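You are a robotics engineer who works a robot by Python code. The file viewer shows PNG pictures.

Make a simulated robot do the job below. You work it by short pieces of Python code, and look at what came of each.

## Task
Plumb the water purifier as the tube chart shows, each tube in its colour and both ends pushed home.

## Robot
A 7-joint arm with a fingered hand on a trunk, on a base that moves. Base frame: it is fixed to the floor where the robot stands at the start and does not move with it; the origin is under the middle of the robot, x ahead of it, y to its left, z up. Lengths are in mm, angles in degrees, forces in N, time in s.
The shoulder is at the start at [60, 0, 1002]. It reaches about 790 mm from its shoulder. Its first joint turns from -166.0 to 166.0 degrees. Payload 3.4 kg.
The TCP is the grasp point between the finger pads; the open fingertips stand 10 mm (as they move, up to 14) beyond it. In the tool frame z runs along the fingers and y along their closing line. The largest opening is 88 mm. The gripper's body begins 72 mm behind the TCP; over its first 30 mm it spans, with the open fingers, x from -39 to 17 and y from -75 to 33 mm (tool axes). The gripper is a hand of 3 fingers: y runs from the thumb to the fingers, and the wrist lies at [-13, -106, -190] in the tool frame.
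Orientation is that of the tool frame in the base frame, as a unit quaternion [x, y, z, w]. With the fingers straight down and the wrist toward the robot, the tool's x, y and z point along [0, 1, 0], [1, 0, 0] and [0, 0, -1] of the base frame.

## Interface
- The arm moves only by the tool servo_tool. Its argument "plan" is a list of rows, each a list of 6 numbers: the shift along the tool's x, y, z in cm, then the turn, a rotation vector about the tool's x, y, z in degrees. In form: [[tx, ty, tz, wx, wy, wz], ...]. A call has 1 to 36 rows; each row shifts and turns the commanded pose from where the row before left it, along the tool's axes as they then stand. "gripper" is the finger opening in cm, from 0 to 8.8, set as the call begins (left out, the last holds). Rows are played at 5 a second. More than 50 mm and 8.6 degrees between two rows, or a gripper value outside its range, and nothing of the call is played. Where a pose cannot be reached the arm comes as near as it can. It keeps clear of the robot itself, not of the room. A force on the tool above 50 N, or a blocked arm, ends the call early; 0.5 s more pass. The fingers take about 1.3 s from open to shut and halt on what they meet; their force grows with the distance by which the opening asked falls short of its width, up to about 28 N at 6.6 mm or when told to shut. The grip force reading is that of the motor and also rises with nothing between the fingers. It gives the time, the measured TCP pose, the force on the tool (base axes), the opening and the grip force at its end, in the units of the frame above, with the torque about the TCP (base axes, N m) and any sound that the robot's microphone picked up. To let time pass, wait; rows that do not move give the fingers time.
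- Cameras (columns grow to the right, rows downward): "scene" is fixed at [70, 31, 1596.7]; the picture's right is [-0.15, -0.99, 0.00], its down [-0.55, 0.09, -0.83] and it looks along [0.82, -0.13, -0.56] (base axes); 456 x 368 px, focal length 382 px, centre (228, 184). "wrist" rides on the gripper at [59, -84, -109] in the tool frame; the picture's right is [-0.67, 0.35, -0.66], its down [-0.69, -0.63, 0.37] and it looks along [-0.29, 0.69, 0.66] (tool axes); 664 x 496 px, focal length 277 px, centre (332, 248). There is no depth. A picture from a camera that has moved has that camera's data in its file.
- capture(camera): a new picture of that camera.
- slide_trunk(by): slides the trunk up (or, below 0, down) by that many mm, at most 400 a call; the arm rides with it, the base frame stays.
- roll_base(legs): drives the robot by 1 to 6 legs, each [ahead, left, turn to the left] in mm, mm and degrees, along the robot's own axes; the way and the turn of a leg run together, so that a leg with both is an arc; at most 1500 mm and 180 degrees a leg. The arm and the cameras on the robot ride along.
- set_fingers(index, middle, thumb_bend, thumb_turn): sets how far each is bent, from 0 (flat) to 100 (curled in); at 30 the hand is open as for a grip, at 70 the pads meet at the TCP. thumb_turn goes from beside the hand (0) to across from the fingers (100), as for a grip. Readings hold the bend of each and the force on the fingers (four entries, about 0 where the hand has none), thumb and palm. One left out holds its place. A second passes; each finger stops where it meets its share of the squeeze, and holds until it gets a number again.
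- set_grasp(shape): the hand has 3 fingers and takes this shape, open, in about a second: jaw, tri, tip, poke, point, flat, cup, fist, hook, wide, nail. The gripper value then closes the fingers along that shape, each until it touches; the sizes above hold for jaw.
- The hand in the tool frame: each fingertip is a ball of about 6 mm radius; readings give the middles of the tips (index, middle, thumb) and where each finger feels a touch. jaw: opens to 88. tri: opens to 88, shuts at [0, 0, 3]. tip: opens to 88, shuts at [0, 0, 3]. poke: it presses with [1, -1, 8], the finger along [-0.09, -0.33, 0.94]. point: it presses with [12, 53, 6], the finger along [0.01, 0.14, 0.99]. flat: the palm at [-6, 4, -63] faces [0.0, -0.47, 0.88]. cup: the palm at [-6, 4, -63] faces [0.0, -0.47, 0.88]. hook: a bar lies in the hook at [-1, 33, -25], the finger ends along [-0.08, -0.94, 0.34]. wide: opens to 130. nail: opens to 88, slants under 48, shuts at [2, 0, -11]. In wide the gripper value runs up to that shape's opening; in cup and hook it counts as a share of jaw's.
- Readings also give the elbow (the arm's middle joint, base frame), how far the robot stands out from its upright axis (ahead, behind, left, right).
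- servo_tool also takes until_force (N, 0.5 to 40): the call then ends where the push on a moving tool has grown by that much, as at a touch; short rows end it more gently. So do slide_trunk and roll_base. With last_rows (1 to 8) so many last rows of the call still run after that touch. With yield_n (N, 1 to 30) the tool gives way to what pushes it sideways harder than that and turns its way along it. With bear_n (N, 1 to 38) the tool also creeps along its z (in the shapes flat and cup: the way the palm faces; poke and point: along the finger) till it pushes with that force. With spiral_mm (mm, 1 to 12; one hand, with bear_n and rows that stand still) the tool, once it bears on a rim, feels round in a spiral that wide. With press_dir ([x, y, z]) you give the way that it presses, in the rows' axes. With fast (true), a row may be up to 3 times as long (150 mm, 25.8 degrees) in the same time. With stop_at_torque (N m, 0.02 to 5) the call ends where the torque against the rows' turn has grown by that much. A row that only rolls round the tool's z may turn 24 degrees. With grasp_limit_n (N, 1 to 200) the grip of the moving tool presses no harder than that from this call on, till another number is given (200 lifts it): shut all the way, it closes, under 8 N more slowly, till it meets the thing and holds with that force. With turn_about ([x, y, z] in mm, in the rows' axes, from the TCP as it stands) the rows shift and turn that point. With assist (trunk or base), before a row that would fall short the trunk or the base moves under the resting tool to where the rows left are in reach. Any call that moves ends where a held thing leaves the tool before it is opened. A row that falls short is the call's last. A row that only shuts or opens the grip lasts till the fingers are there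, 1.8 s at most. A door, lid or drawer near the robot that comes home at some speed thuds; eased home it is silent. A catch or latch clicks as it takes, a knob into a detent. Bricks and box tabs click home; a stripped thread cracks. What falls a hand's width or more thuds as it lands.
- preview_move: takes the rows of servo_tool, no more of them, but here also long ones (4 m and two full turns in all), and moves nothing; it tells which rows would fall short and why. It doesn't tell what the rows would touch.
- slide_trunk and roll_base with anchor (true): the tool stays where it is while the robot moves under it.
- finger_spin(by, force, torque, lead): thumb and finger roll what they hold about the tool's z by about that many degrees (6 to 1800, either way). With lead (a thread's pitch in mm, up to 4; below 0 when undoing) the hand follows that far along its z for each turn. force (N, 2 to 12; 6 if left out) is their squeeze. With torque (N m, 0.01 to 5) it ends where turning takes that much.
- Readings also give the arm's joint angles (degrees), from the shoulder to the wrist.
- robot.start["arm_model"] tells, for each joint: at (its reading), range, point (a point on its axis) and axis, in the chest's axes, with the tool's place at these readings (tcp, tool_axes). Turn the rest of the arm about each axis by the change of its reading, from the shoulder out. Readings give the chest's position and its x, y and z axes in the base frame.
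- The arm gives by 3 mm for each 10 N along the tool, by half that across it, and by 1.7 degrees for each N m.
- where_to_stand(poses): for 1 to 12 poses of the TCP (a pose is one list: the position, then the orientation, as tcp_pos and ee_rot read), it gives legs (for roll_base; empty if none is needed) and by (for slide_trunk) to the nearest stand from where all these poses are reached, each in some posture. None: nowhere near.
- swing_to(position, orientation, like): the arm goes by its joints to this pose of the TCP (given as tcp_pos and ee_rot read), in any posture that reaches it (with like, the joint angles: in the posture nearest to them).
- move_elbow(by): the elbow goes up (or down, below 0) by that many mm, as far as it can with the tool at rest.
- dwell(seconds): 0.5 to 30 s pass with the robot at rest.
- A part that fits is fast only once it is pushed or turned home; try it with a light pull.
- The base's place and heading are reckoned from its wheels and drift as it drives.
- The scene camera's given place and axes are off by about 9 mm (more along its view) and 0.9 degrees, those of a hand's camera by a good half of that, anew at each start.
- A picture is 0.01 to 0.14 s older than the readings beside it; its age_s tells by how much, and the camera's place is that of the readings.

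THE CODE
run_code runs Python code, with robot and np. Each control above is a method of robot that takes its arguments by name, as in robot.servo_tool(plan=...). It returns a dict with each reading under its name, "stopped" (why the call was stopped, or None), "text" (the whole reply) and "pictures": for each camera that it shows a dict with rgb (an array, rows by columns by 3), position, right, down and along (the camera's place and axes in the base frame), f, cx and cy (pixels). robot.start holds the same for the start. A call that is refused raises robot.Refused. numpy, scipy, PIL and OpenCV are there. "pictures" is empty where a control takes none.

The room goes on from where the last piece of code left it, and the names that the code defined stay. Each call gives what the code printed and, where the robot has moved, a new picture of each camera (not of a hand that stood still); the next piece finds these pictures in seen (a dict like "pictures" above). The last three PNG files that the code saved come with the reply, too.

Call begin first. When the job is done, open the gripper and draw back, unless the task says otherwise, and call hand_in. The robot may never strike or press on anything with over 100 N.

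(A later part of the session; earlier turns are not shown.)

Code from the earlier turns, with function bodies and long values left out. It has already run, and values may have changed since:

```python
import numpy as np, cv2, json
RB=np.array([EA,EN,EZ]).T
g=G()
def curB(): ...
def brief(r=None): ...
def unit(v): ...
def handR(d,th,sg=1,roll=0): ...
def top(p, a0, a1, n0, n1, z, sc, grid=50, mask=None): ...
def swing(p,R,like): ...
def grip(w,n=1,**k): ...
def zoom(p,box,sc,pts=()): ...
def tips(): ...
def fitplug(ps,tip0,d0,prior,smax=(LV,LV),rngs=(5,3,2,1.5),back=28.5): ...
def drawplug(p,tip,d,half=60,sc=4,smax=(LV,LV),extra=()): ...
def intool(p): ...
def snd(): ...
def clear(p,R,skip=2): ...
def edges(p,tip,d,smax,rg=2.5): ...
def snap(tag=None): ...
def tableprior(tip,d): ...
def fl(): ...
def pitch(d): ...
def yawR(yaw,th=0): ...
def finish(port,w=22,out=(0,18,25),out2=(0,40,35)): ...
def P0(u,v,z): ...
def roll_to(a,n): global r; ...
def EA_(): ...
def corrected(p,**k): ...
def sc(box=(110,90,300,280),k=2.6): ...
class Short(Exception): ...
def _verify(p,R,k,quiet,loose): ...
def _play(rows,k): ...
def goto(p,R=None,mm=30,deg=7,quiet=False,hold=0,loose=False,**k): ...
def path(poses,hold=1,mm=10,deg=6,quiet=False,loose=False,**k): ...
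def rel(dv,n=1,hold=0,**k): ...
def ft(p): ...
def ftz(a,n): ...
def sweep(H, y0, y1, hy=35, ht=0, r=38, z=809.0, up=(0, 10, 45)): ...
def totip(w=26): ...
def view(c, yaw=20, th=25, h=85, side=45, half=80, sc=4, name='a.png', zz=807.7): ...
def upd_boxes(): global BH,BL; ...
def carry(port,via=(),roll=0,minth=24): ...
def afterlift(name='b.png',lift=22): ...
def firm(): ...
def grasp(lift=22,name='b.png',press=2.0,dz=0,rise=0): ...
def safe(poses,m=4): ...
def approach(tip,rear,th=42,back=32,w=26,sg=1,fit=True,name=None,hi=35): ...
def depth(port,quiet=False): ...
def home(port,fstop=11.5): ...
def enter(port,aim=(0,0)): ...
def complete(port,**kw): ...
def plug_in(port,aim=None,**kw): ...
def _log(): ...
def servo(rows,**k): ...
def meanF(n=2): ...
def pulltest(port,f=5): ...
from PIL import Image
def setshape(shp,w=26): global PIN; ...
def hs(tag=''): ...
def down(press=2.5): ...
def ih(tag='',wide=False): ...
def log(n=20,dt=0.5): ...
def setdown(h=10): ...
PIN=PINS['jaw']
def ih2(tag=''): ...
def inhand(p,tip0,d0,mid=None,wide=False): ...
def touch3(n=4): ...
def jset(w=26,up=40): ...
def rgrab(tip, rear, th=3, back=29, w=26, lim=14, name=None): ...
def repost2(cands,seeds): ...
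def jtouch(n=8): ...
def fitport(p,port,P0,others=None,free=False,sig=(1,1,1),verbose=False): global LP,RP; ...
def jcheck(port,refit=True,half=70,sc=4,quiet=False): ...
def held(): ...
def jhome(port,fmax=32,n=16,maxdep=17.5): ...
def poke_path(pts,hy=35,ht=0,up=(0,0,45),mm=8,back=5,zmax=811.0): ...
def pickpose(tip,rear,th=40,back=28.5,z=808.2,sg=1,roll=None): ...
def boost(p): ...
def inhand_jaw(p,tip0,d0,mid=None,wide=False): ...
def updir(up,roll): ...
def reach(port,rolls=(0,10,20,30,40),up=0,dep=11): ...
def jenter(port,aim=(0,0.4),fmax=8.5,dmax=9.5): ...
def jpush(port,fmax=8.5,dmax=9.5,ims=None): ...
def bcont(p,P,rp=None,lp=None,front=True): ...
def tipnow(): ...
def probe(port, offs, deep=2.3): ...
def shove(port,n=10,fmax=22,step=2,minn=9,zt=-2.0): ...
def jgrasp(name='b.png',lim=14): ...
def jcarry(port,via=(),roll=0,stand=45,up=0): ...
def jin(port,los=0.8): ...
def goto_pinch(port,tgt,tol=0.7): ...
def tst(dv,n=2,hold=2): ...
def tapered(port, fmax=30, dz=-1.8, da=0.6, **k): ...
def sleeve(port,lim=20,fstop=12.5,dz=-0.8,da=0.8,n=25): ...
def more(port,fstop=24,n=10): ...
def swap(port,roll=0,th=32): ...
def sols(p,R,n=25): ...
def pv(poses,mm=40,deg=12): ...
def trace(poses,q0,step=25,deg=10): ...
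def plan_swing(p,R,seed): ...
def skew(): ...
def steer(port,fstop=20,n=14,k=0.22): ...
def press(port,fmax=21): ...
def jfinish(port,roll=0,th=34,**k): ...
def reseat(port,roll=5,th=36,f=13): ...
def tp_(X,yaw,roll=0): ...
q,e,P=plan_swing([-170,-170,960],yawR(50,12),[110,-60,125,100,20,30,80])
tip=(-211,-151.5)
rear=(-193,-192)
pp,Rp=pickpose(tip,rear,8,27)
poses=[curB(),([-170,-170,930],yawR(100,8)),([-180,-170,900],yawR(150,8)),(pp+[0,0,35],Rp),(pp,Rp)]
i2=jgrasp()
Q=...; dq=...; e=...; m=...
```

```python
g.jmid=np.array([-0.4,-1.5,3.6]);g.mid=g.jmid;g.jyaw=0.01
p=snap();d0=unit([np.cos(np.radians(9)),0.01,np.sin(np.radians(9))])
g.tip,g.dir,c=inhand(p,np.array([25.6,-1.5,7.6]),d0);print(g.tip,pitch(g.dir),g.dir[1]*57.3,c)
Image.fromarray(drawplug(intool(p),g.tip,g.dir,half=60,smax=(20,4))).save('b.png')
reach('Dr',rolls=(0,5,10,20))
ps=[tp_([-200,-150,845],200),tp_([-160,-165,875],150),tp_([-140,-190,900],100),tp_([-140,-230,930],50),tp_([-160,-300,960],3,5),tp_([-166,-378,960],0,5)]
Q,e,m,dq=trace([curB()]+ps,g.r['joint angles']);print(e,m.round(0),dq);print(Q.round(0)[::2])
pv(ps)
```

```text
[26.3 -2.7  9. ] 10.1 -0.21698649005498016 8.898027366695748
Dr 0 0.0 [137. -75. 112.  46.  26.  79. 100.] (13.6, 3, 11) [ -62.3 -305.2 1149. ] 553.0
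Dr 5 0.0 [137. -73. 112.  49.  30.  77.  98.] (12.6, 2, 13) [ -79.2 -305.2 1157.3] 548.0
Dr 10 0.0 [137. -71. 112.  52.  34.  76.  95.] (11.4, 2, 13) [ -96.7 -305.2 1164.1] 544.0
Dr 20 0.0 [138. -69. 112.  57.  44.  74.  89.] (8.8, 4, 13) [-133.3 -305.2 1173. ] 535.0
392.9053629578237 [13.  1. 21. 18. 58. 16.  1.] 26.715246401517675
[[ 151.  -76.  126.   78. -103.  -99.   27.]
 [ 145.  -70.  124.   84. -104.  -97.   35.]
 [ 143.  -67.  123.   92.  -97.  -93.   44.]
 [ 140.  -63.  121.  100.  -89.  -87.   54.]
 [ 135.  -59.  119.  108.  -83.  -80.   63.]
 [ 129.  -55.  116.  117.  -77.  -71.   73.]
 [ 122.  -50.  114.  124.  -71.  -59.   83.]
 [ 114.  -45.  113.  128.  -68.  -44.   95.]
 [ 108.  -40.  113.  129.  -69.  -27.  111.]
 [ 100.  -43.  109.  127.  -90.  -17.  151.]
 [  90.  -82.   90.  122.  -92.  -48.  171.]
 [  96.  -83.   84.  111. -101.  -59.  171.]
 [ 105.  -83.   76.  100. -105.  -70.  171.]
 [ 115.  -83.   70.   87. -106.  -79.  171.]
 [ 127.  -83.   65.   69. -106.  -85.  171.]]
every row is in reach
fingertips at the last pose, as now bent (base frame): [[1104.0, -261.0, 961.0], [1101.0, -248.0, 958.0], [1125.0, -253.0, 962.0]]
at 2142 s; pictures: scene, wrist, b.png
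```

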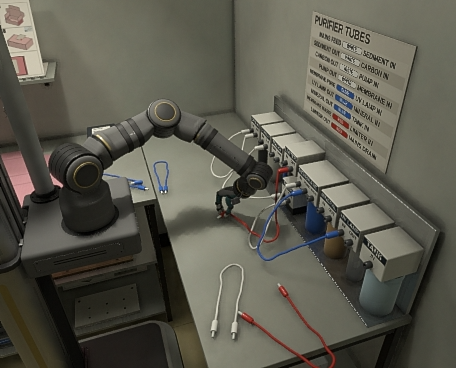

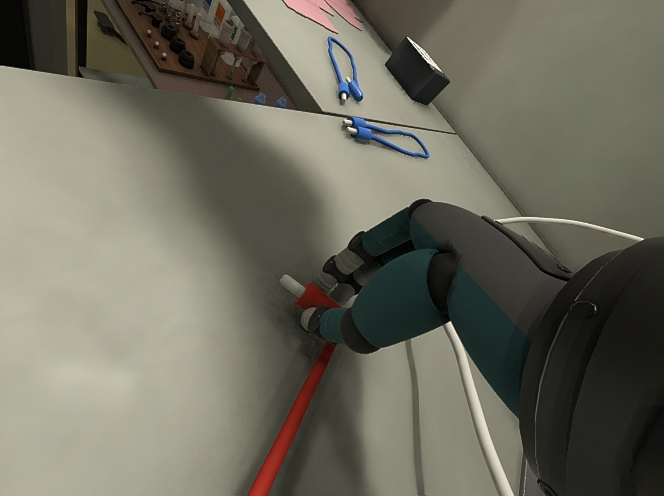

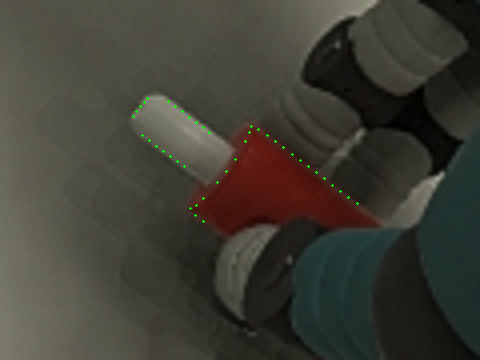

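```python
ps=[tp_([-205,-145,835],200),tp_([-185,-130,850],150),tp_([-180,-135,860],85)]
Q,e,m,dq=trace([curB()]+ps,g.r['joint angles']);print(e,m.round(0),dq,Q[-1].round(0))
path(safe(ps),mm=10,deg=5,hold=1);print(held(),snd())
ps=[tp_([-195,-180,930],55),tp_([-215,-250,965],25,2),tp_([-172,-295,962],3,4)]
Q,e,m,dq=trace([curB()]+ps,g.r['joint angles']);print(e,m.round(0),dq);print(Q.round(0))
pv(ps)
```

```text
7.170680760134281e-13 [13.  8. 21.  2. 61. 16. 89.] 7.974952149276319 [111. -44. 116. 145. -44. -40.  83.]
t 2147.6 B [-206.8 -134.5  864.5] F [ 0.1  0.8 -0.2] w 7.5 ff 13.6 q [111. -44. 116. 144. -45. -40.  83.] 
True []
0.0007323142094289975 [ 49.  25.  31.   3. 117.  54.  78.] 25.156355970419213
[[111. -44. 116. 144. -45. -40.  83.]
 [107. -39. 113. 144. -46. -30.  89.]
 [104. -33. 111. 143. -47. -19.  93.]
 [103. -25. 112. 141. -40.  -6.  90.]
 [ 99. -24. 108. 138. -15.   3.  70.]
 [ 98. -29. 107. 133.   7.  10.  57.]
 [ 99. -36. 106. 127.  16.  18.  57.]
 [102. -40. 106. 121.  15.  25.  65.]
 [105. -43. 107. 114.  15.  33.  71.]
 [108. -49. 109. 106.  17.  42.  79.]
 [111. -54. 111.  97.  19.  51.  87.]
 [115. -59. 112.  87.  21.  61.  94.]]
every row is in reach
fingertips at the last pose, as now bent (base frame): [[1083.0, -182.0, 964.0], [1079.0, -168.0, 961.0], [1102.0, -172.0, 964.0]]
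at 2149 s; pictures: scene, wrist
```

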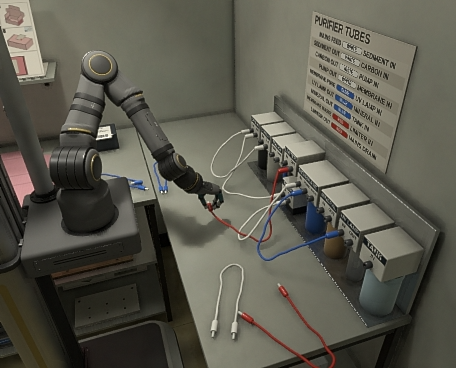

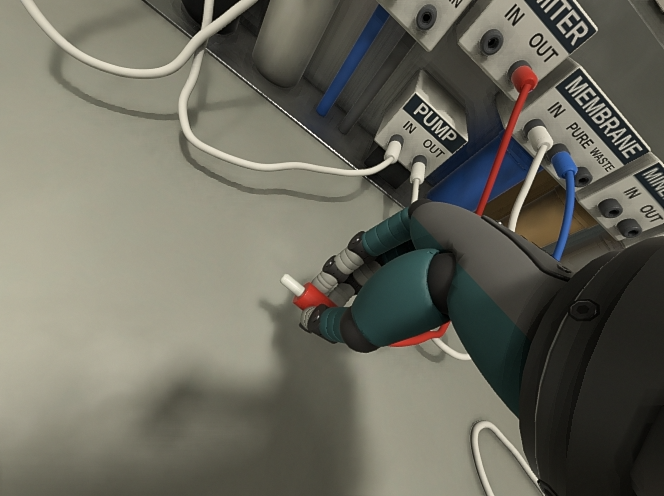

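```python
path(safe(ps),mm=10,deg=4,hold=1);print(held(),snd())
if held():
    ok=jcarry('Dr',roll=5);print(ok)
Image.fromarray(sc((150,120,400,340),3)).save('c.png')
```

```text
t 2154.1 B [-218.  -164.9  930.7] F [0.9 0.5 0.3] w 0.1 ff 8.8 q [100. -23. 109. 139. -45.   1.  99.] STOP:stopped in row 10: the held thing left the tool; the commanded pose is now the measured one
Traceback (most recent call last):
  File "code244", line 1, in <module>
    path(safe(ps),mm=10,deg=4,hold=1);print(held(),snd())
    ~~~~^^^^^^^^^^^^^^^^^^^^^^^^^^^^^
  File "code78", line 19, in path
    _play(rows+[[0]*6]*hold,k);_verify(p0,R0,k,quiet,loose)
                               ~~~~~~~^^^^^^^^^^^^^^^^^^^^^
  File "code78", line 7, in _verify
    raise Short('fell short by %s, %.1f deg: %s'%(p1-p,er,g.r['text'][-250:]))
Short: fell short by [-41.7 102.8 -35.4], 53.9 deg: t: [465.0, 260.0, 277.0, 268.0]
chest position: [924.6, 344.8, 1105.0]
chest axes: [[0.169, -0.9856, 0.0005], [0.9856, 0.169, -0.0009], [0.0008, 0.0007, 1.0]]
stopped in row 10: the held thing left the tool; the commanded pose is now the measured one
at 2154 s; pictures: scene, wrist
```

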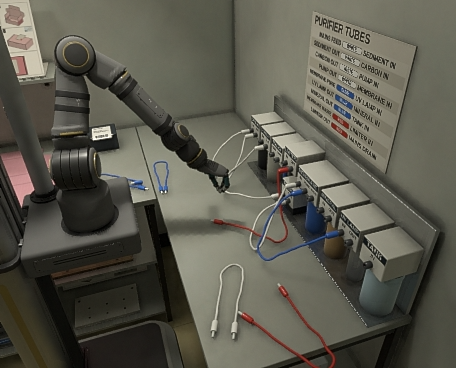

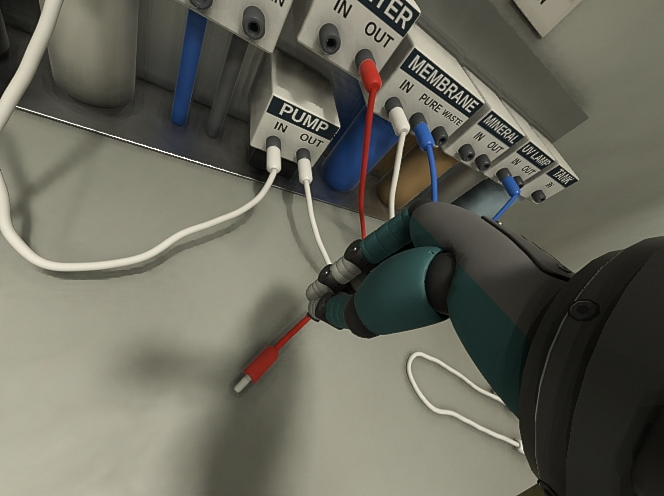

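```python
print(snd())
grip(26,2,grasp_limit_n=200)
p=snap();Image.fromarray(top(p,-300,-120,-240,-60,807.7,4,10)).save('a.png');brief()
```

```text
[]
t 2155.6 B [-220.1 -164.1  932.8] F [ 0.7 -0.3 -0.2] w 25.3 ff 0.1 q [100. -23. 109. 139. -45.   1.  99.]
at 2156 s; pictures: scene, wrist, a.png
```

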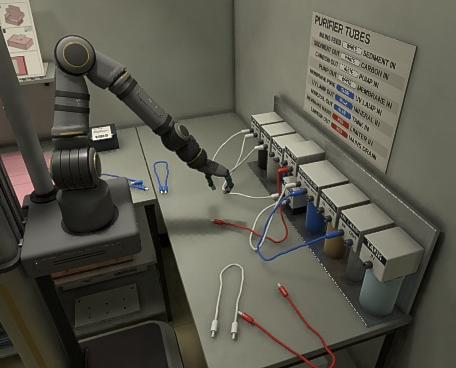

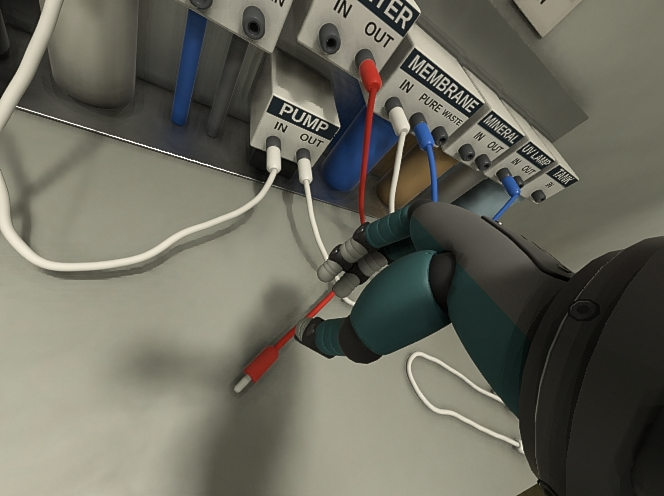

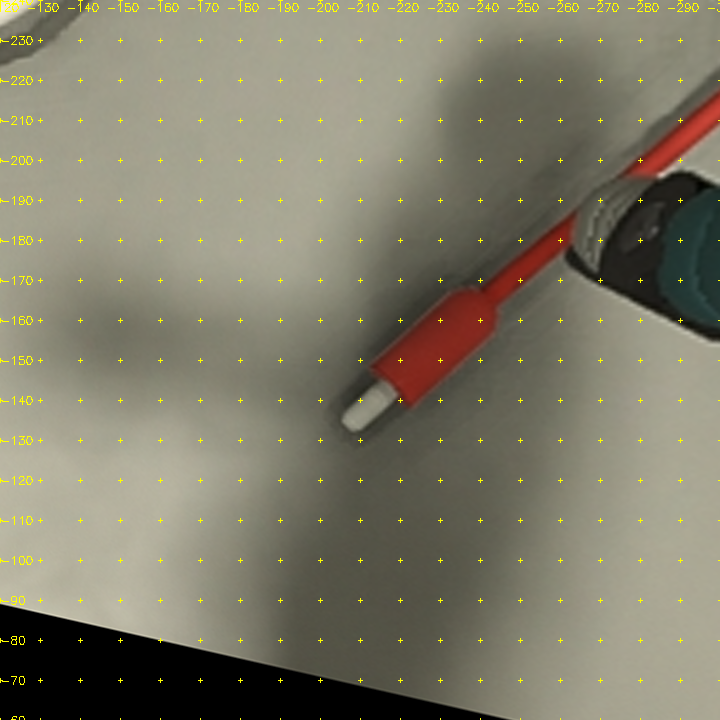

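```python
tip=(-207,-134);rear=(-241,-165)
pp,Rp=pickpose(tip,rear,11,27)
ps=[([-215,-150,890],yawR(85,11)),(pp+[0,0,45],Rp)]
Q,e,m,dq=trace([curB()]+ps,g.r['joint angles']);print(e,m.round(0),dq,Q[-1].round(0))
path(safe(ps),mm=20,deg=6,hold=1)
im=approach(tip,rear,th=11,back=27,name='c.png')
i2=jgrasp();print(i2)
if i2:
    for ps in ([tp_([-190,-135,825],90),tp_([-185,-170,828],45),tp_([-180,-200,835],10),tp_([-172,-260,930],3,3),tp_([-172,-295,962],3,4)],
               [tp_([-190,-135,825],90),tp_([-200,-170,828],45),tp_([-200,-200,835],10),tp_([-172,-260,930],3,3),tp_([-172,-295,962],3,4)]):
        Q,e,m,dq=trace([curB()]+ps,g.r['joint angles']);print(e,m.round(0),dq);print(Q.round(0))
```

```text
0.00018578787038902407 [24. 25. 27.  4. 93. 35. 79.] 26.082732510402046 [140. -59. 120. 124. -71. -80.  56.]
t 2158.7 B [-227.9 -151.7  856.4] F [ 0.1 -0.4  1. ] w 25.3 ff 0.1 q [142. -55. 122. 124. -73. -77.  55.] 
clear (34.1, 5, 'table') (69.1, 5, 'table')
t 2160.3 B [-226.2 -153.4  821.5] F [-0.5 -0.1  0.4] w 25.3 ff 0.1 q [144. -62. 126. 122. -67. -78.  52.] 
fit [-207.  -130.7  807.6] [38.3 42.6 -0.2] 8.0
[ 0.7 -1.9  0.5] [811.4 809.  807.2]
down t 2163.4 w 25.0 ff 0.1 [0.0, 0.0, 0.1, 0.1, 2.7] touch [None, None, [-5.2, -21.3, 9.5]] tips [6.2, 18.9, 3.0] [-0.5, -19.3, 3.4] stopped in row 8: the force on the tool changed by as much as was asked; the commanded pose now lies on the row's line, as far along as the tool got
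shut t 2164.9 w 9.0 ff 14.2 [9.6, 3.9, 0.0, 0.0, 14.0] touch [[3.9, 8.0, 2.7], [-8.2, 6.8, 1.5], [-1.2, -6.7, 2.8]] tips [3.8, 11.6, 2.4] [-0.8, -10.0, 2.7] 
on table: tip [25.1 -0.9  8.9] pitch 11.1 yaw -3.5 c 8.9
touch [ 4.4  7.8  2.9 -9.2  6.8  1.6 -0.4 -6.8  3.1] yaw 3.9 mid [-0.4  0.3  2.8] axis there [-0.6  0.8  3.8]
inhand [23.6 -0.8 11.5] 16.8 c 4.2 w 8.2 ff 13.6
True
0.00010695626179105263 [21. 19. 18.  4. 95. 33. 64.] 24.148658638181818
[[143. -65. 124. 119. -69. -82.  51.]
 [141. -64. 124. 124. -64. -80.  55.]
 [138. -62. 124. 128. -59. -77.  60.]
 [135. -61. 124. 132. -54. -73.  64.]
 [131. -60. 124. 136. -49. -69.  70.]
 [128. -58. 124. 139. -44. -64.  75.]
 [123. -57. 124. 142. -39. -58.  81.]
 [119. -55. 124. 143. -32. -51.  86.]
 [114. -54. 125. 143. -26. -42.  92.]
 [110. -52. 126. 143. -20. -32.  96.]
 [107. -51. 127. 141. -13. -22.  98.]
 [106. -50. 129. 138.  -0. -12.  95.]
 [103. -51. 128. 134.  24.  -2.  80.]
 [ 97. -59. 123. 129.  36.  10.  79.]
 [ 97. -62. 122. 123.  27.  20.  97.]
 [ 98. -64. 121. 117.  23.  30. 108.]
 [ 99. -62. 119. 115.  21.  33. 108.]
 [100. -61. 117. 112.  20.  37. 107.]
 [102. -59. 116. 109.  19.  41. 107.]
 [103. -58. 114. 105.  19.  45. 107.]
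 [105. -58. 113. 101.  18.  49. 106.]
 [108. -58. 112.  96.  19.  52. 104.]
 [111. -58. 111.  91.  19.  56. 103.]]
0.00038761928406302426 [21. 19. 18.  4. 95. 33. 66.] 22.80758840767735
[[143. -65. 124. 119. -69. -82.  51.]
 [141. -64. 124. 124. -64. -80.  55.]
 [138. -62. 124. 128. -59. -77.  60.]
 [135. -61. 124. 132. -54. -73.  64.]
 [131. -60. 124. 136. -49. -69.  70.]
 [128. -58. 124. 139. -44. -64.  75.]
 [123. -57. 124. 142. -39. -58.  81.]
 [119. -55. 124. 143. -33. -51.  86.]
 [115. -54. 125. 143. -27. -43.  91.]
 [112. -53. 126. 143. -21. -34.  96.]
 [109. -51. 127. 141. -14. -25.  98.]
 [108. -50. 128. 139.  -5. -15.  97.]
 [107. -50. 129. 135.  16.  -5.  85.]
 [101. -57. 124. 131.  38.   6.  74.]
 [ 99. -61. 122. 125.  29.  17.  93.]
 [100. -63. 121. 119.  24.  26. 105.]
 [101. -61. 119. 117.  22.  31. 105.]
 [101. -60. 117. 113.  20.  35. 106.]
 [102. -59. 115. 110.  19.  40. 106.]
 [104. -58. 114. 106.  19.  45. 106.]
 [105. -58. 113. 101.  18.  49. 106.]
 [108. -58. 112.  96.  19.  52. 104.]
 [111. -58. 111.  91.  19.  56. 103.]]
at 2168 s; pictures: scene, wrist, c.png, b.png
```

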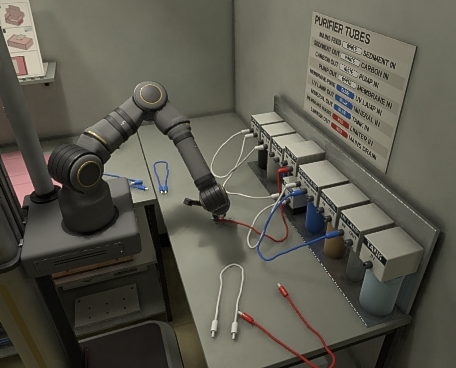

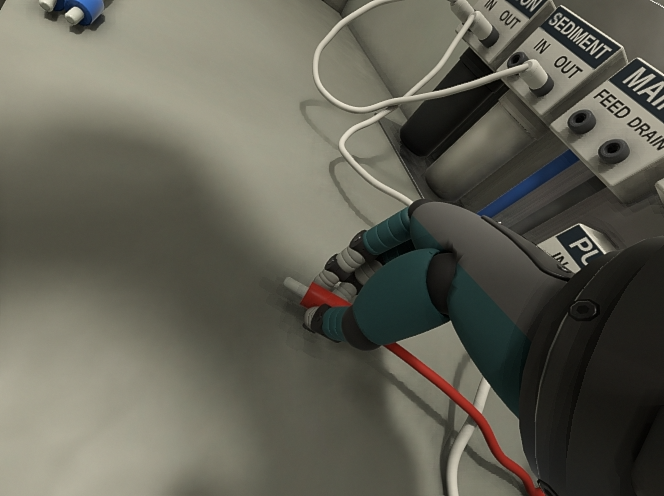

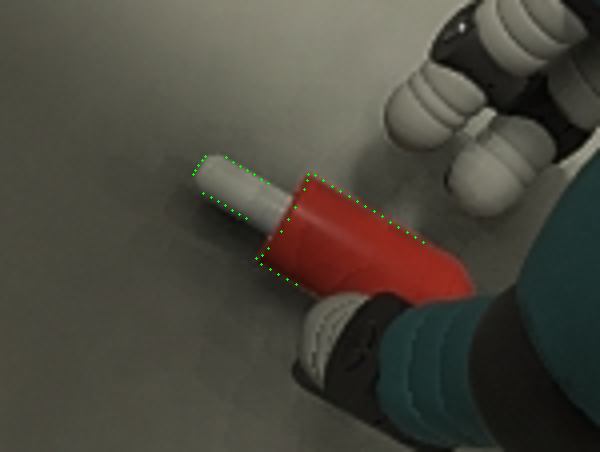

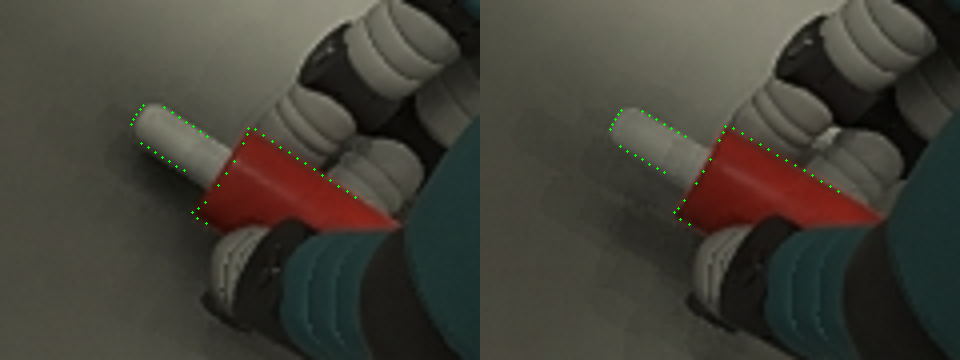

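```python
rel([0,0,-14],10,0,until_force=2.0);hs('touch');print(tips()[:,2])
grip(18,3,grasp_limit_n=200);hs('open');print(tips()[:,2],np.array(g.r['force'])@RB)
rel([0,0,-4],8,0,until_force=4.0);hs('press');print(tips()[:,2],np.array(g.r['force'])@RB)
p=snap();tp,d=g.pl[:2];tp2,d2,c=fitplug([boost(p)],tp,d,tableprior,smax=(20,4),rngs=(5,3,2,1.5));t,R=p['tool'];print(R.T@(tp2-t),pitch(R.T@d2),c)
Image.fromarray(drawplug(p,tp2,d2,half=60,smax=(20,4))).save('b.png')
```

```text
touch t 2170.5 w 9.1 ff 14.0 [8.9, 4.3, 0.0, 0.0, 13.5] touch [[5.3, 6.7, 3.0], [-10.3, 7.1, 1.4], [-1.1, -7.3, 3.2]] tips [6.6, 10.3, 2.6] [-1.2, -11.0, 2.4] stopped in row 10: the force on the tool changed by as much as was asked; the commanded pose now lies on the row's line, as far along as the tool got
[810.7 806.9 808. ]
open t 2171.8 w 19.0 ff 0.1 [0.0, 0.3, 0.1, 0.0, 0.9] touch [None, None, [-5.1, -17.0, 9.1]] tips [5.9, 15.4, 2.7] [-1.2, -15.8, 2.5] 
[810.9 807.6 807.5] [-0.7 -0.4  1.3]
press t 2173.3 w 17.1 ff 0.1 [0.0, 0.0, 0.1, 0.0, 1.4] touch [None, None, [-4.7, -18.1, 9.7]] tips [5.9, 15.4, 2.7] [0.3, -16.2, 2.5] stopped in row 5: the force on the tool changed by as much as was asked; the commanded pose now lies on the row's line, as far along as the tool got
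[811.3 808.1 808.3] [1.1 1.6 1. ]
[25.3 -1.3  9.2] 11.0 8.632136573088173
at 2173 s; pictures: scene, wrist, b.png
```

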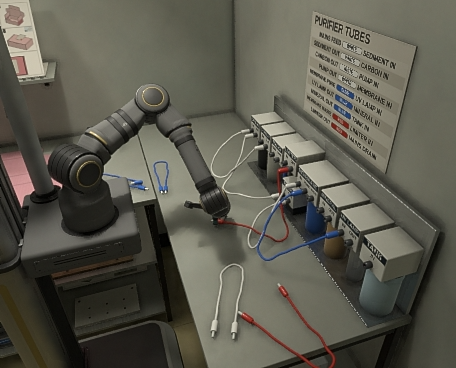

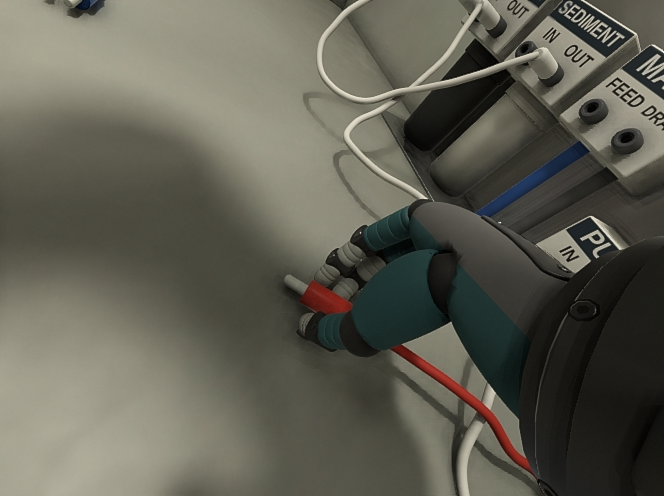

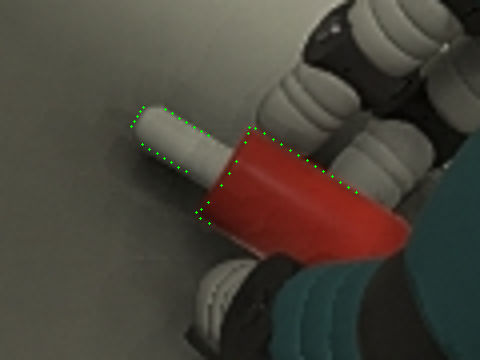

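```python
g.proll=-8
def pickpose(tip,rear,th=40,back=28.5,z=808.2,sg=1,roll=None):
    if roll is None: roll=g.proll*sg if g.r['shape']=='jaw' else 0
    d=unit([tip[0]-rear[0],tip[1]-rear[1],0]);R=handR(d,th,sg,roll)
    c=np.array([tip[0],tip[1],z])-d*back
    return c-R@PIN,R
rel([0,0,8],2,0);grip(24,1)
im=approach(tp2[:2],(tp2-d2*44)[:2],th=8,back=27,name='c.png',hi=14,w=24)
i2=jgrasp();print(i2)
```

```text
clear (31.5, 5, 'table') (45.5, 5, 'table')
t 2176.6 B [-225.6 -155.4  822. ] F [-0.2 -0.1 -0.5] w 22.1 ff 0.1 q [147. -65. 126. 118. -69. -85.  43.] 
fit [-209.2 -133.2  807.6] [33.4 46.5 -0.3] 8.5
[1.8 2.2 1.3] [812.4 811.6 808.2]
down t 2178.9 w 25.5 ff 0.1 [0.0, 0.0, 0.1, 0.1, 0.0] touch None tips [4.7, 18.0, 3.6] [0.0, -18.9, 1.9] stopped in row 5: the force on the tool changed by as much as was asked; the commanded pose now lies on the row's line, as far along as the tool got
shut t 2180.4 w 7.1 ff 13.5 [10.1, 3.9, 0.1, 0.1, 14.0] touch [[4.6, 6.7, 3.5], [-9.3, 5.0, 2.4], [0.0, -9.3, 3.4]] tips [4.0, 8.9, 3.7] [0.1, -12.3, 2.8] 
on table: tip [25.6 -2.8  9.9] pitch 8.0 yaw -3.2 c 8.4
touch [ 3.1  5.6  3.8 -9.2  5.3  3.2 -0.8 -9.1  3.1] yaw 1.1 mid [-1.1 -1.8  3.3] axis there [-1.4 -1.2  6. ]
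inhand [24.9 -2.2 10.4] 9.0 c 10.1 w 7.1 ff 13.9
True
at 2183 s; pictures: scene, wrist, c.png, b.png
```

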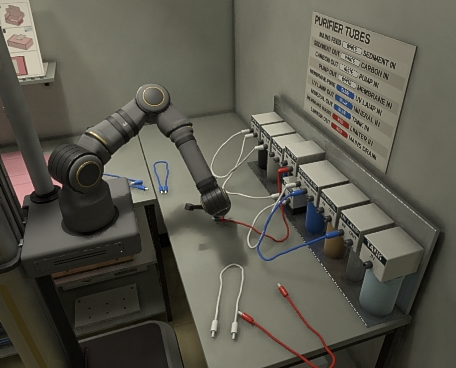

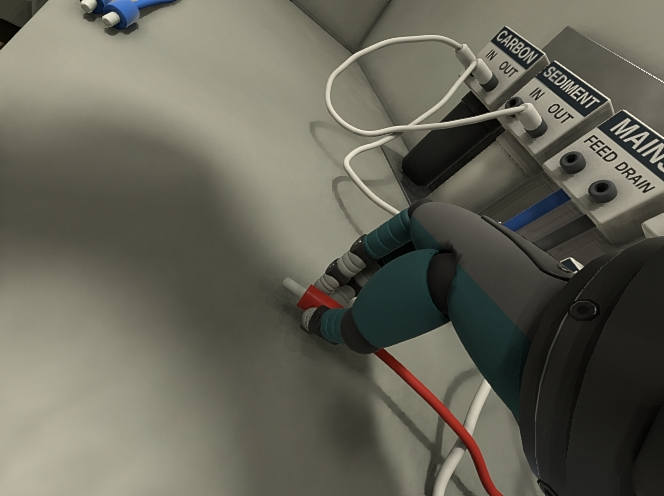

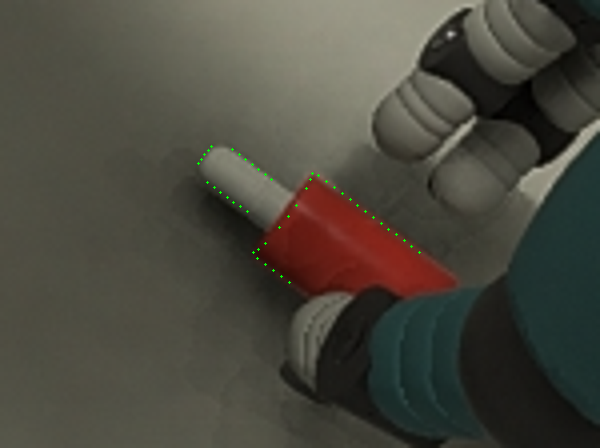

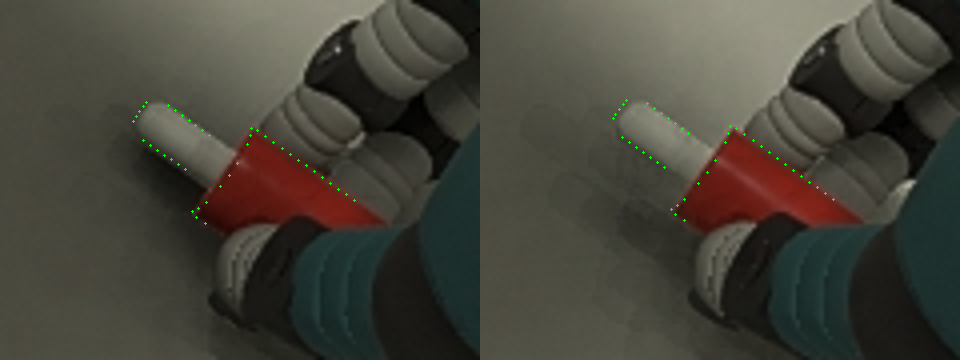

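```python
g.proll=0
rel([0,0,-14],10,0,until_force=2.0);grip(25,3,grasp_limit_n=200);rel([0,0,10],2,1)
p=snap();tp,d=g.pl[:2];tp2,d2,c=fitplug([boost(p)],tp,d,tableprior,smax=(20,4),rngs=(5,3,2,1.5));print(tp2,d2,c)
im=approach(tp2[:2],(tp2-d2*44)[:2],th=9,back=27,name='c.png',hi=14,w=25)
i2=jgrasp();print(i2)
```

```text
[-210.1 -132.   807.6] [ 0.6  0.8 -0. ] 10.06119773075693
clear (37.3, 5, 'table') (51.3, 5, 'table')
t 2189.7 B [-225.  -155.1  823. ] F [-0.8 -0.6 -0.8] w 26.9 ff 0.1 q [141. -65. 123. 117. -74. -80.  50.] 
fit [-208.7 -135.1  807.6] [35.2 45.2 -0.3] 7.1
[-0.8  0.7 -0.7] [808.7 806.1 809.4]
down t 2192.4 w 26.6 ff 0.1 [0.0, 1.2, 0.1, 0.1, 0.1] touch [None, [-11.7, 15.7, 9.5], None] tips [5.4, 17.9, 3.0] [0.5, -19.3, 1.4] stopped in row 7: the force on the tool changed by as much as was asked; the commanded pose now lies on the row's line, as far along as the tool got
shut t 2194.2 w 11.1 ff 14.1 [8.1, 3.6, 0.1, 0.0, 11.7] touch [[5.5, 6.7, 2.8], [-8.2, 6.3, 1.8], [0.1, -7.8, 1.5]] tips [4.6, 11.9, 3.3] [0.5, -12.5, 1.8] 
on table: tip [26.1 -1.7  7.9] pitch 9.6 yaw -3.4 c 8.1
touch [ 6.   7.2  3.  -9.1  5.8  1.1  0.1 -8.3  1.8] yaw 5.3 mid [ 0.3 -0.8  2.1] axis there [ 0.1 -0.1  3.5]
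inhand [25.3 -1.  10.2] 14.5 c 4.8 w 10.8 ff 14.1
True
at 2197 s; pictures: scene, wrist, c.png, b.png
```

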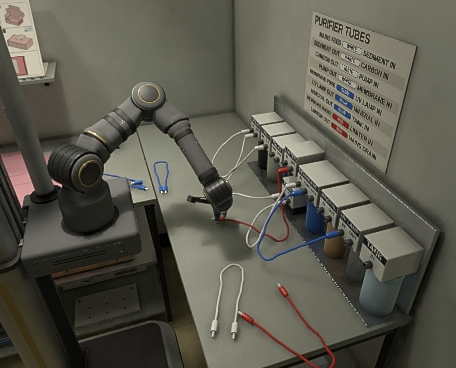

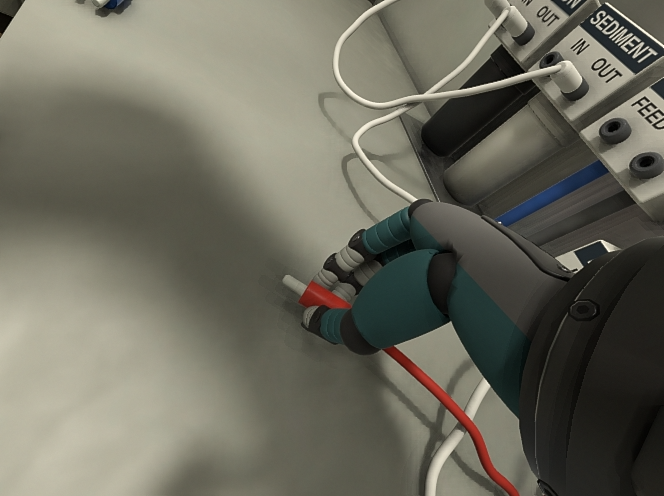

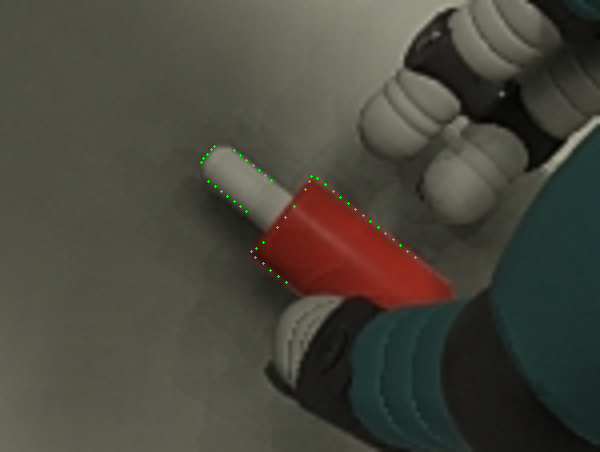

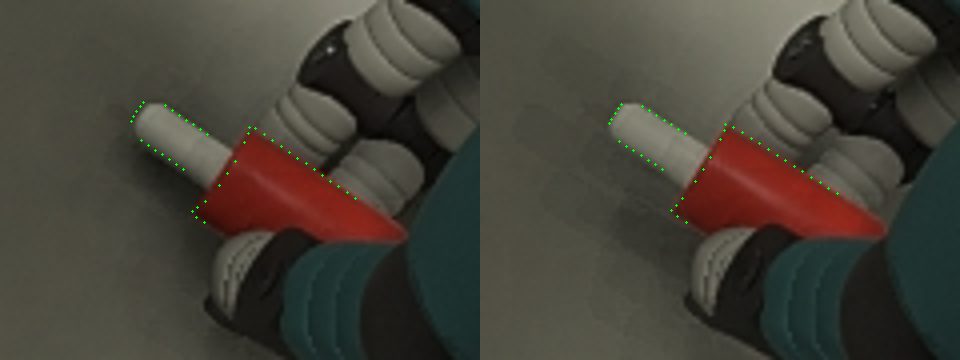

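```python
g.proll=-1.5
ps=[tp_([-190,-138,825],90),tp_([-185,-170,828],45),tp_([-180,-200,835],10)]
path(safe(ps),mm=8,deg=4,hold=1);print(held(),snd());hs()
if held():
    path(safe([tp_([-172,-250,920],3,3),tp_([-170,-295,962],2,4)]),mm=10,deg=4,hold=1);hs()
    ok=jcarry('Dr',roll=5);print(ok)
Image.fromarray(sc((150,120,400,340),3)).save('c.png')
```

```text
t 2204.7 B [-184.1 -173.8  838.8] F [-0.   0.3 -0.1] w 10.9 ff 13.8 q [102. -61. 124. 116.  15.  30. 112.] 
True []
 t 2204.7 w 10.9 ff 13.8 [9.3, 2.4, 0.1, 0.0, 11.3] touch [[3.3, 7.4, 1.5], [-7.0, 6.0, 0.3], [-0.6, -7.3, 2.0]] tips [4.3, 9.8, 3.2] [-3.0, -12.2, 2.3] 
t 2209.1 B [-172.6 -268.6  964.4] F [ 0.2  0.2 -0.8] w 11.2 ff 13.6 q [116. -55. 117.  88.  13.  58. 105.] 
 t 2209.1 w 11.2 ff 13.6 [9.0, 2.5, 0.0, 0.0, 10.7] touch [[2.8, 7.4, 1.8], [-7.5, 5.4, -0.1], [-0.4, -7.3, 2.3]] tips [4.1, 10.4, 2.8] [-0.5, -10.9, 1.5] 
t 2211.6 B [-166.8 -293.4  964.1] F [ 0.1  1.  -0.7] w 10.2 ff 14.3 q [122. -58. 120.  79.  14.  62. 107.] 
touch [ 2.9  7.1  2.1 -6.8  5.8 -0.2  0.2 -7.   2. ] yaw 7.5 mid [-0.2 -0.2  1.6] was [ 0.3 -0.8  2.1] 5.3
located [-168.  -366.5  959.2]
off [ 0.1 46.4  2.2] dir [-5.  -2.5] | hand [25.   0.2  9.8] 16.5 c 30.7 | P [-167.9 -366.5  958.6] 15.9 | F [ 0.  -0.1  0.1] ff 11.8 w 10.4 
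off [-0.3 14.5  2.6] dir [-1.1  6.8] | hand [26.8  0.6  6.9] 9.9 c 26.6 | P [-167.8 -366.5  959.1] 11.1 | F [ 0.1  0.1 -0.2] ff 9.4 w 10.4 
False
at 2219 s; pictures: scene, wrist, b.png, c.png
```

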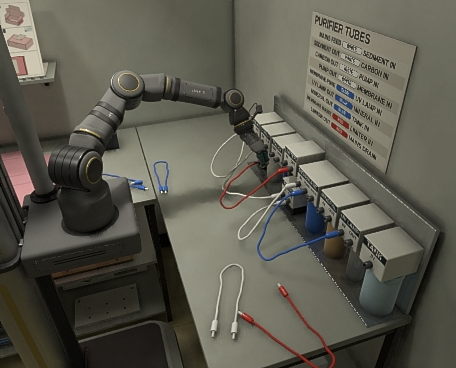

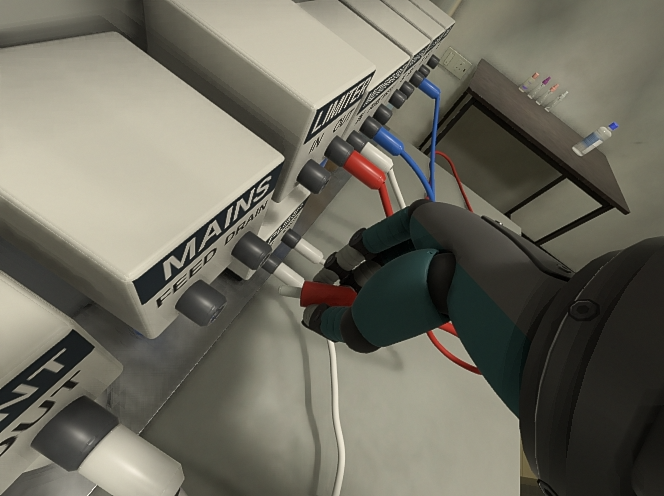

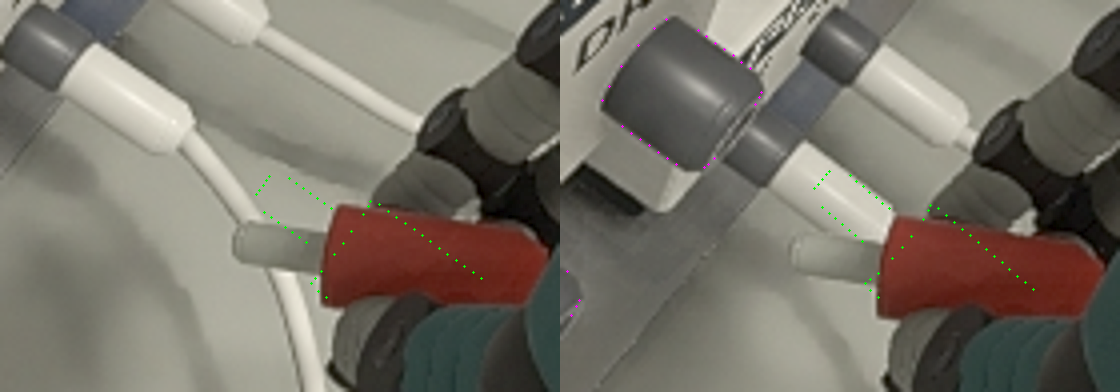

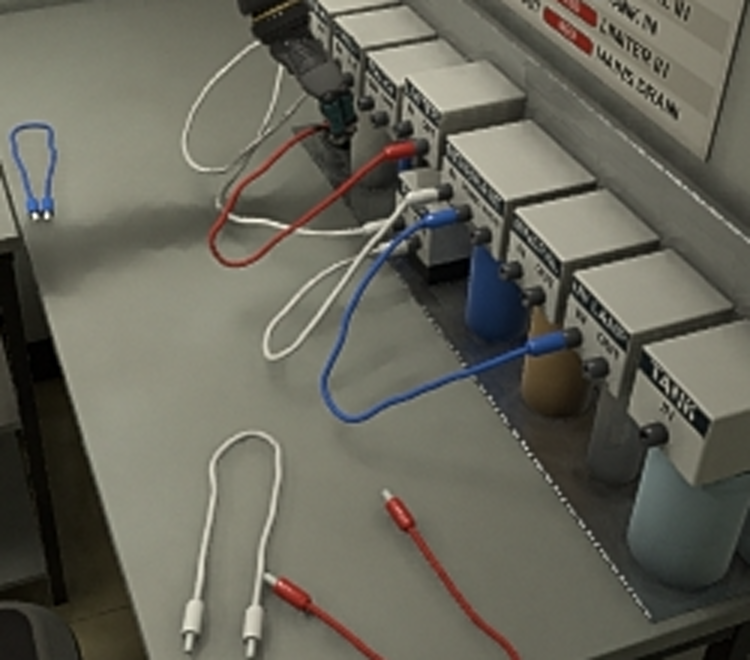

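```python
hs()
p=snap();q_=boost(intool(p));res=[]
mid=np.array([1.5,0,2.])
for pit in (25,35,45,55):
    for yw in (-10,0,10):
        d=unit([np.cos(np.radians(pit)),np.radians(yw),np.sin(np.radians(pit))])
        def pr(tip,d):
            c=tip+d*((mid-tip)@d);return np.concatenate([(c-mid)/1.0,[d[1]*57.3/8]])
        tp_1,d1,c=fitplug([q_],mid+d*26,d,pr,smax=(22,6),rngs=(5,3,2,1.5))
        e,gm=edges(q_,tp_1,d1,(22,6),rg=0.8);c+=np.sum(1-np.clip(gm/30,0,1))
        res.append((c,tp_1,d1))
res.sort(key=lambda x:x[0])
for c,t_,d_ in res[:5]: print(round(c,1),t_,pitch(d_),round(d_[1]*57.3,1))
Image.fromarray(drawplug(intool(p),res[0][1],res[0][2],half=60,smax=(22,6))).save('b.png')
```

```text
t 2218.7 w 10.4 ff 9.4 [6.9, 1.1, 0.0, 0.0, 7.0] touch [[5.0, 8.0, 3.3], [-8.0, 7.1, -1.1], [1.8, -6.1, 1.1]] tips [5.2, 11.5, 3.6] [0.1, -10.4, 1.7] 
8.6 [21.  -3.8 17.6] 41.6 -11.7
8.6 [21.  -3.8 17.6] 41.5 -11.7
8.6 [21.  -3.8 17.6] 41.6 -11.7
8.6 [21.  -3.8 17.6] 41.5 -11.7
8.6 [21.  -3.8 17.6] 41.6 -11.7
at 2219 s; pictures: b.png
```

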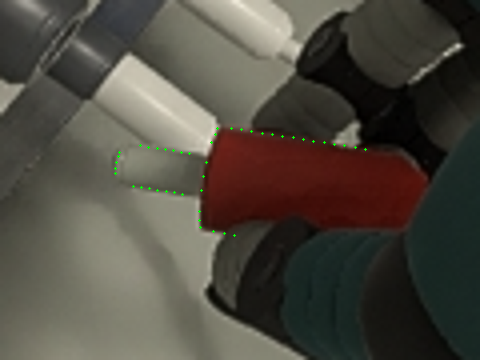

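```python
p0,R0=curB()
path(safe([([p0[0],-290,955],R0),([-178,-200,880],R0),([-185,-170,838],R0)]),mm=14,deg=4,hold=1);hs()
p=snap();Image.fromarray(zoom(p,(240,220,400,360),4)).save('b.png')
```

```text
t 2222.3 B [-185.4 -168.3  839.4] F [-0.2  0.   0.5] w 9.4 ff 9.6 q [103. -57. 125. 118.  18.  28. 112.] 
 t 2222.3 w 9.4 ff 9.6 [7.5, 0.8, 0.0, 0.0, 7.7] touch [[5.5, 6.7, 3.0], [-5.7, 5.7, -1.6], [1.2, -6.5, 2.3]] tips [5.2, 11.5, 3.6] [0.1, -10.8, 1.7]
at 2222 s; pictures: scene, wrist, b.png
```

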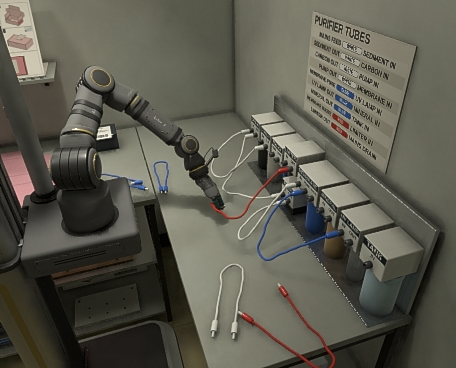

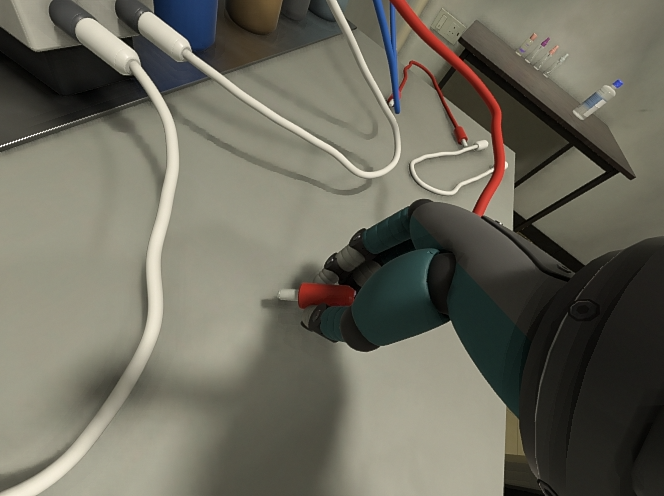

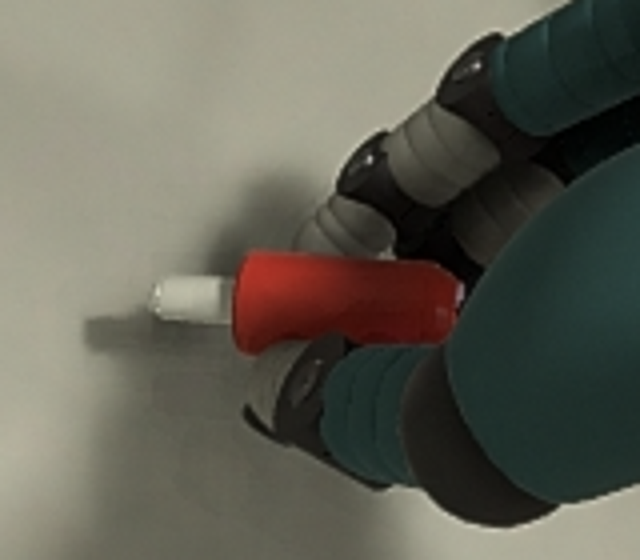

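```python
path(safe([([-205,-155,832],yawR(45,10)),([-217,-140,830],yawR(90,10)),([-226,-150,828],yawR(130,10))]),mm=10,deg=5,hold=1);hs()
rel([0,0,-20],12,0,until_force=2.5);hs();print(tips()[:,2])
grip(26,3,grasp_limit_n=200);rel([0,0,40],3,1)
g.r=robot.dwell(seconds=2)
p=snap();Image.fromarray(top(p,-300,-120,-240,-60,807.7,4,10)).save('a.png');brief()
```

```text
t 2224.5 B [-200.6 -158.4  833.2] F [-0.1  0.1  0. ] w 2.8 ff 9.0 q [107. -50. 129. 132.   6.   1.  89.] STOP:stopped in row 9: the held thing left the tool; the commanded pose is now the measured one
Traceback (most recent call last):
  File "code253", line 1, in <module>
    path(safe([([-205,-155,832],yawR(45,10)),([-217,-140,830],yawR(90,10)),([-226,-150,828],yawR(130,10))]),mm=10,deg=5,hold=1);hs()
    ~~~~^^^^^^^^^^^^^^^^^^^^^^^^^^^^^^^^^^^^^^^^^^^^^^^^^^^^^^^^^^^^^^^^^^^^^^^^^^^^^^^^^^^^^^^^^^^^^^^^^^^^^^^^^^^^^^^^^^^^^^^
  File "code78", line 19, in path
    _play(rows+[[0]*6]*hold,k);_verify(p0,R0,k,quiet,loose)
                               ~~~~~~~^^^^^^^^^^^^^^^^^^^^^
  File "code78", line 7, in _verify
    raise Short('fell short by %s, %.1f deg: %s'%(p1-p,er,g.r['text'][-250:]))
Short: fell short by [25.4 -8.4  5.2], 93.4 deg: ut: [455.0, 260.0, 277.0, 268.0]
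chest position: [923.9, 345.5, 1103.7]
chest axes: [[0.169, -0.9856, 0.0004], [0.9856, 0.169, -0.0012], [0.0011, 0.0006, 1.0]]
stopped in row 9: the held thing left the tool; the commanded pose is now the measured one
at 2225 s; pictures: scene, wrist
```

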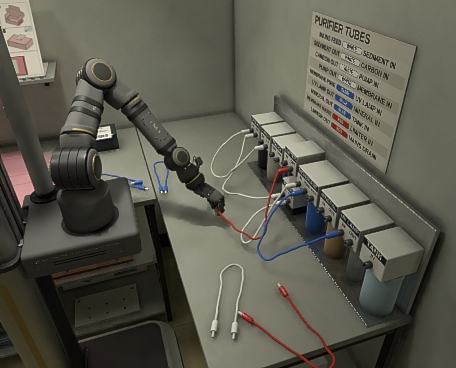

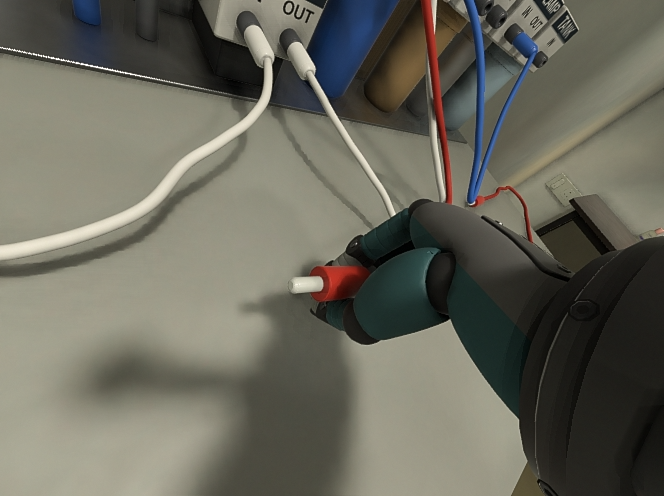

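```python
path(safe([([-217,-140,822],yawR(90,10)),([-226,-150,817],yawR(125,10))]),mm=10,deg=5,hold=1,loose=True);hs()
rel([0,0,-10],8,0,until_force=2.5);hs();print(tips()[:,2])
grip(30,4,grasp_limit_n=200);p=snap();Image.fromarray(zoom(p,(240,220,400,360),4)).save('b.png')
rel([0,0,40],3,1)
g.r=robot.dwell(seconds=2)
p=snap();Image.fromarray(top(p,-300,-120,-240,-60,807.7,4,10)).save('a.png');brief()
```

```text
t 2230.0 B [-225.9 -150.3  818. ] F [-0.1 -0.3 -0.2] w 0.1 ff 14.2 q [139. -61. 125. 125. -64. -71.  58.] 
 t 2230.0 w 0.1 ff 14.2 [0.2, 0.1, 0.0, 0.0, 0.0] touch None tips [3.0, 3.5, 3.1] [-2.3, -1.9, -0.2] 
 t 2232.3 w 0.5 ff 14.3 [0.1, 0.0, 0.0, 0.0, 0.0] touch None tips [3.0, 3.5, 3.1] [-0.7, -2.0, 0.3] stopped in row 8: the force on the tool changed by as much as was asked; the commanded pose now lies on the row's line, as far along as the tool got
[807.5 806.5 809.6]
t 2238.6 B [-226.2 -152.   849. ] F [-0.3  0.1  0.3] w 29.7 ff 0.0 q [136. -56. 120. 127. -69. -71.  61.]
at 2240 s; pictures: scene, wrist, b.png, a.png
```

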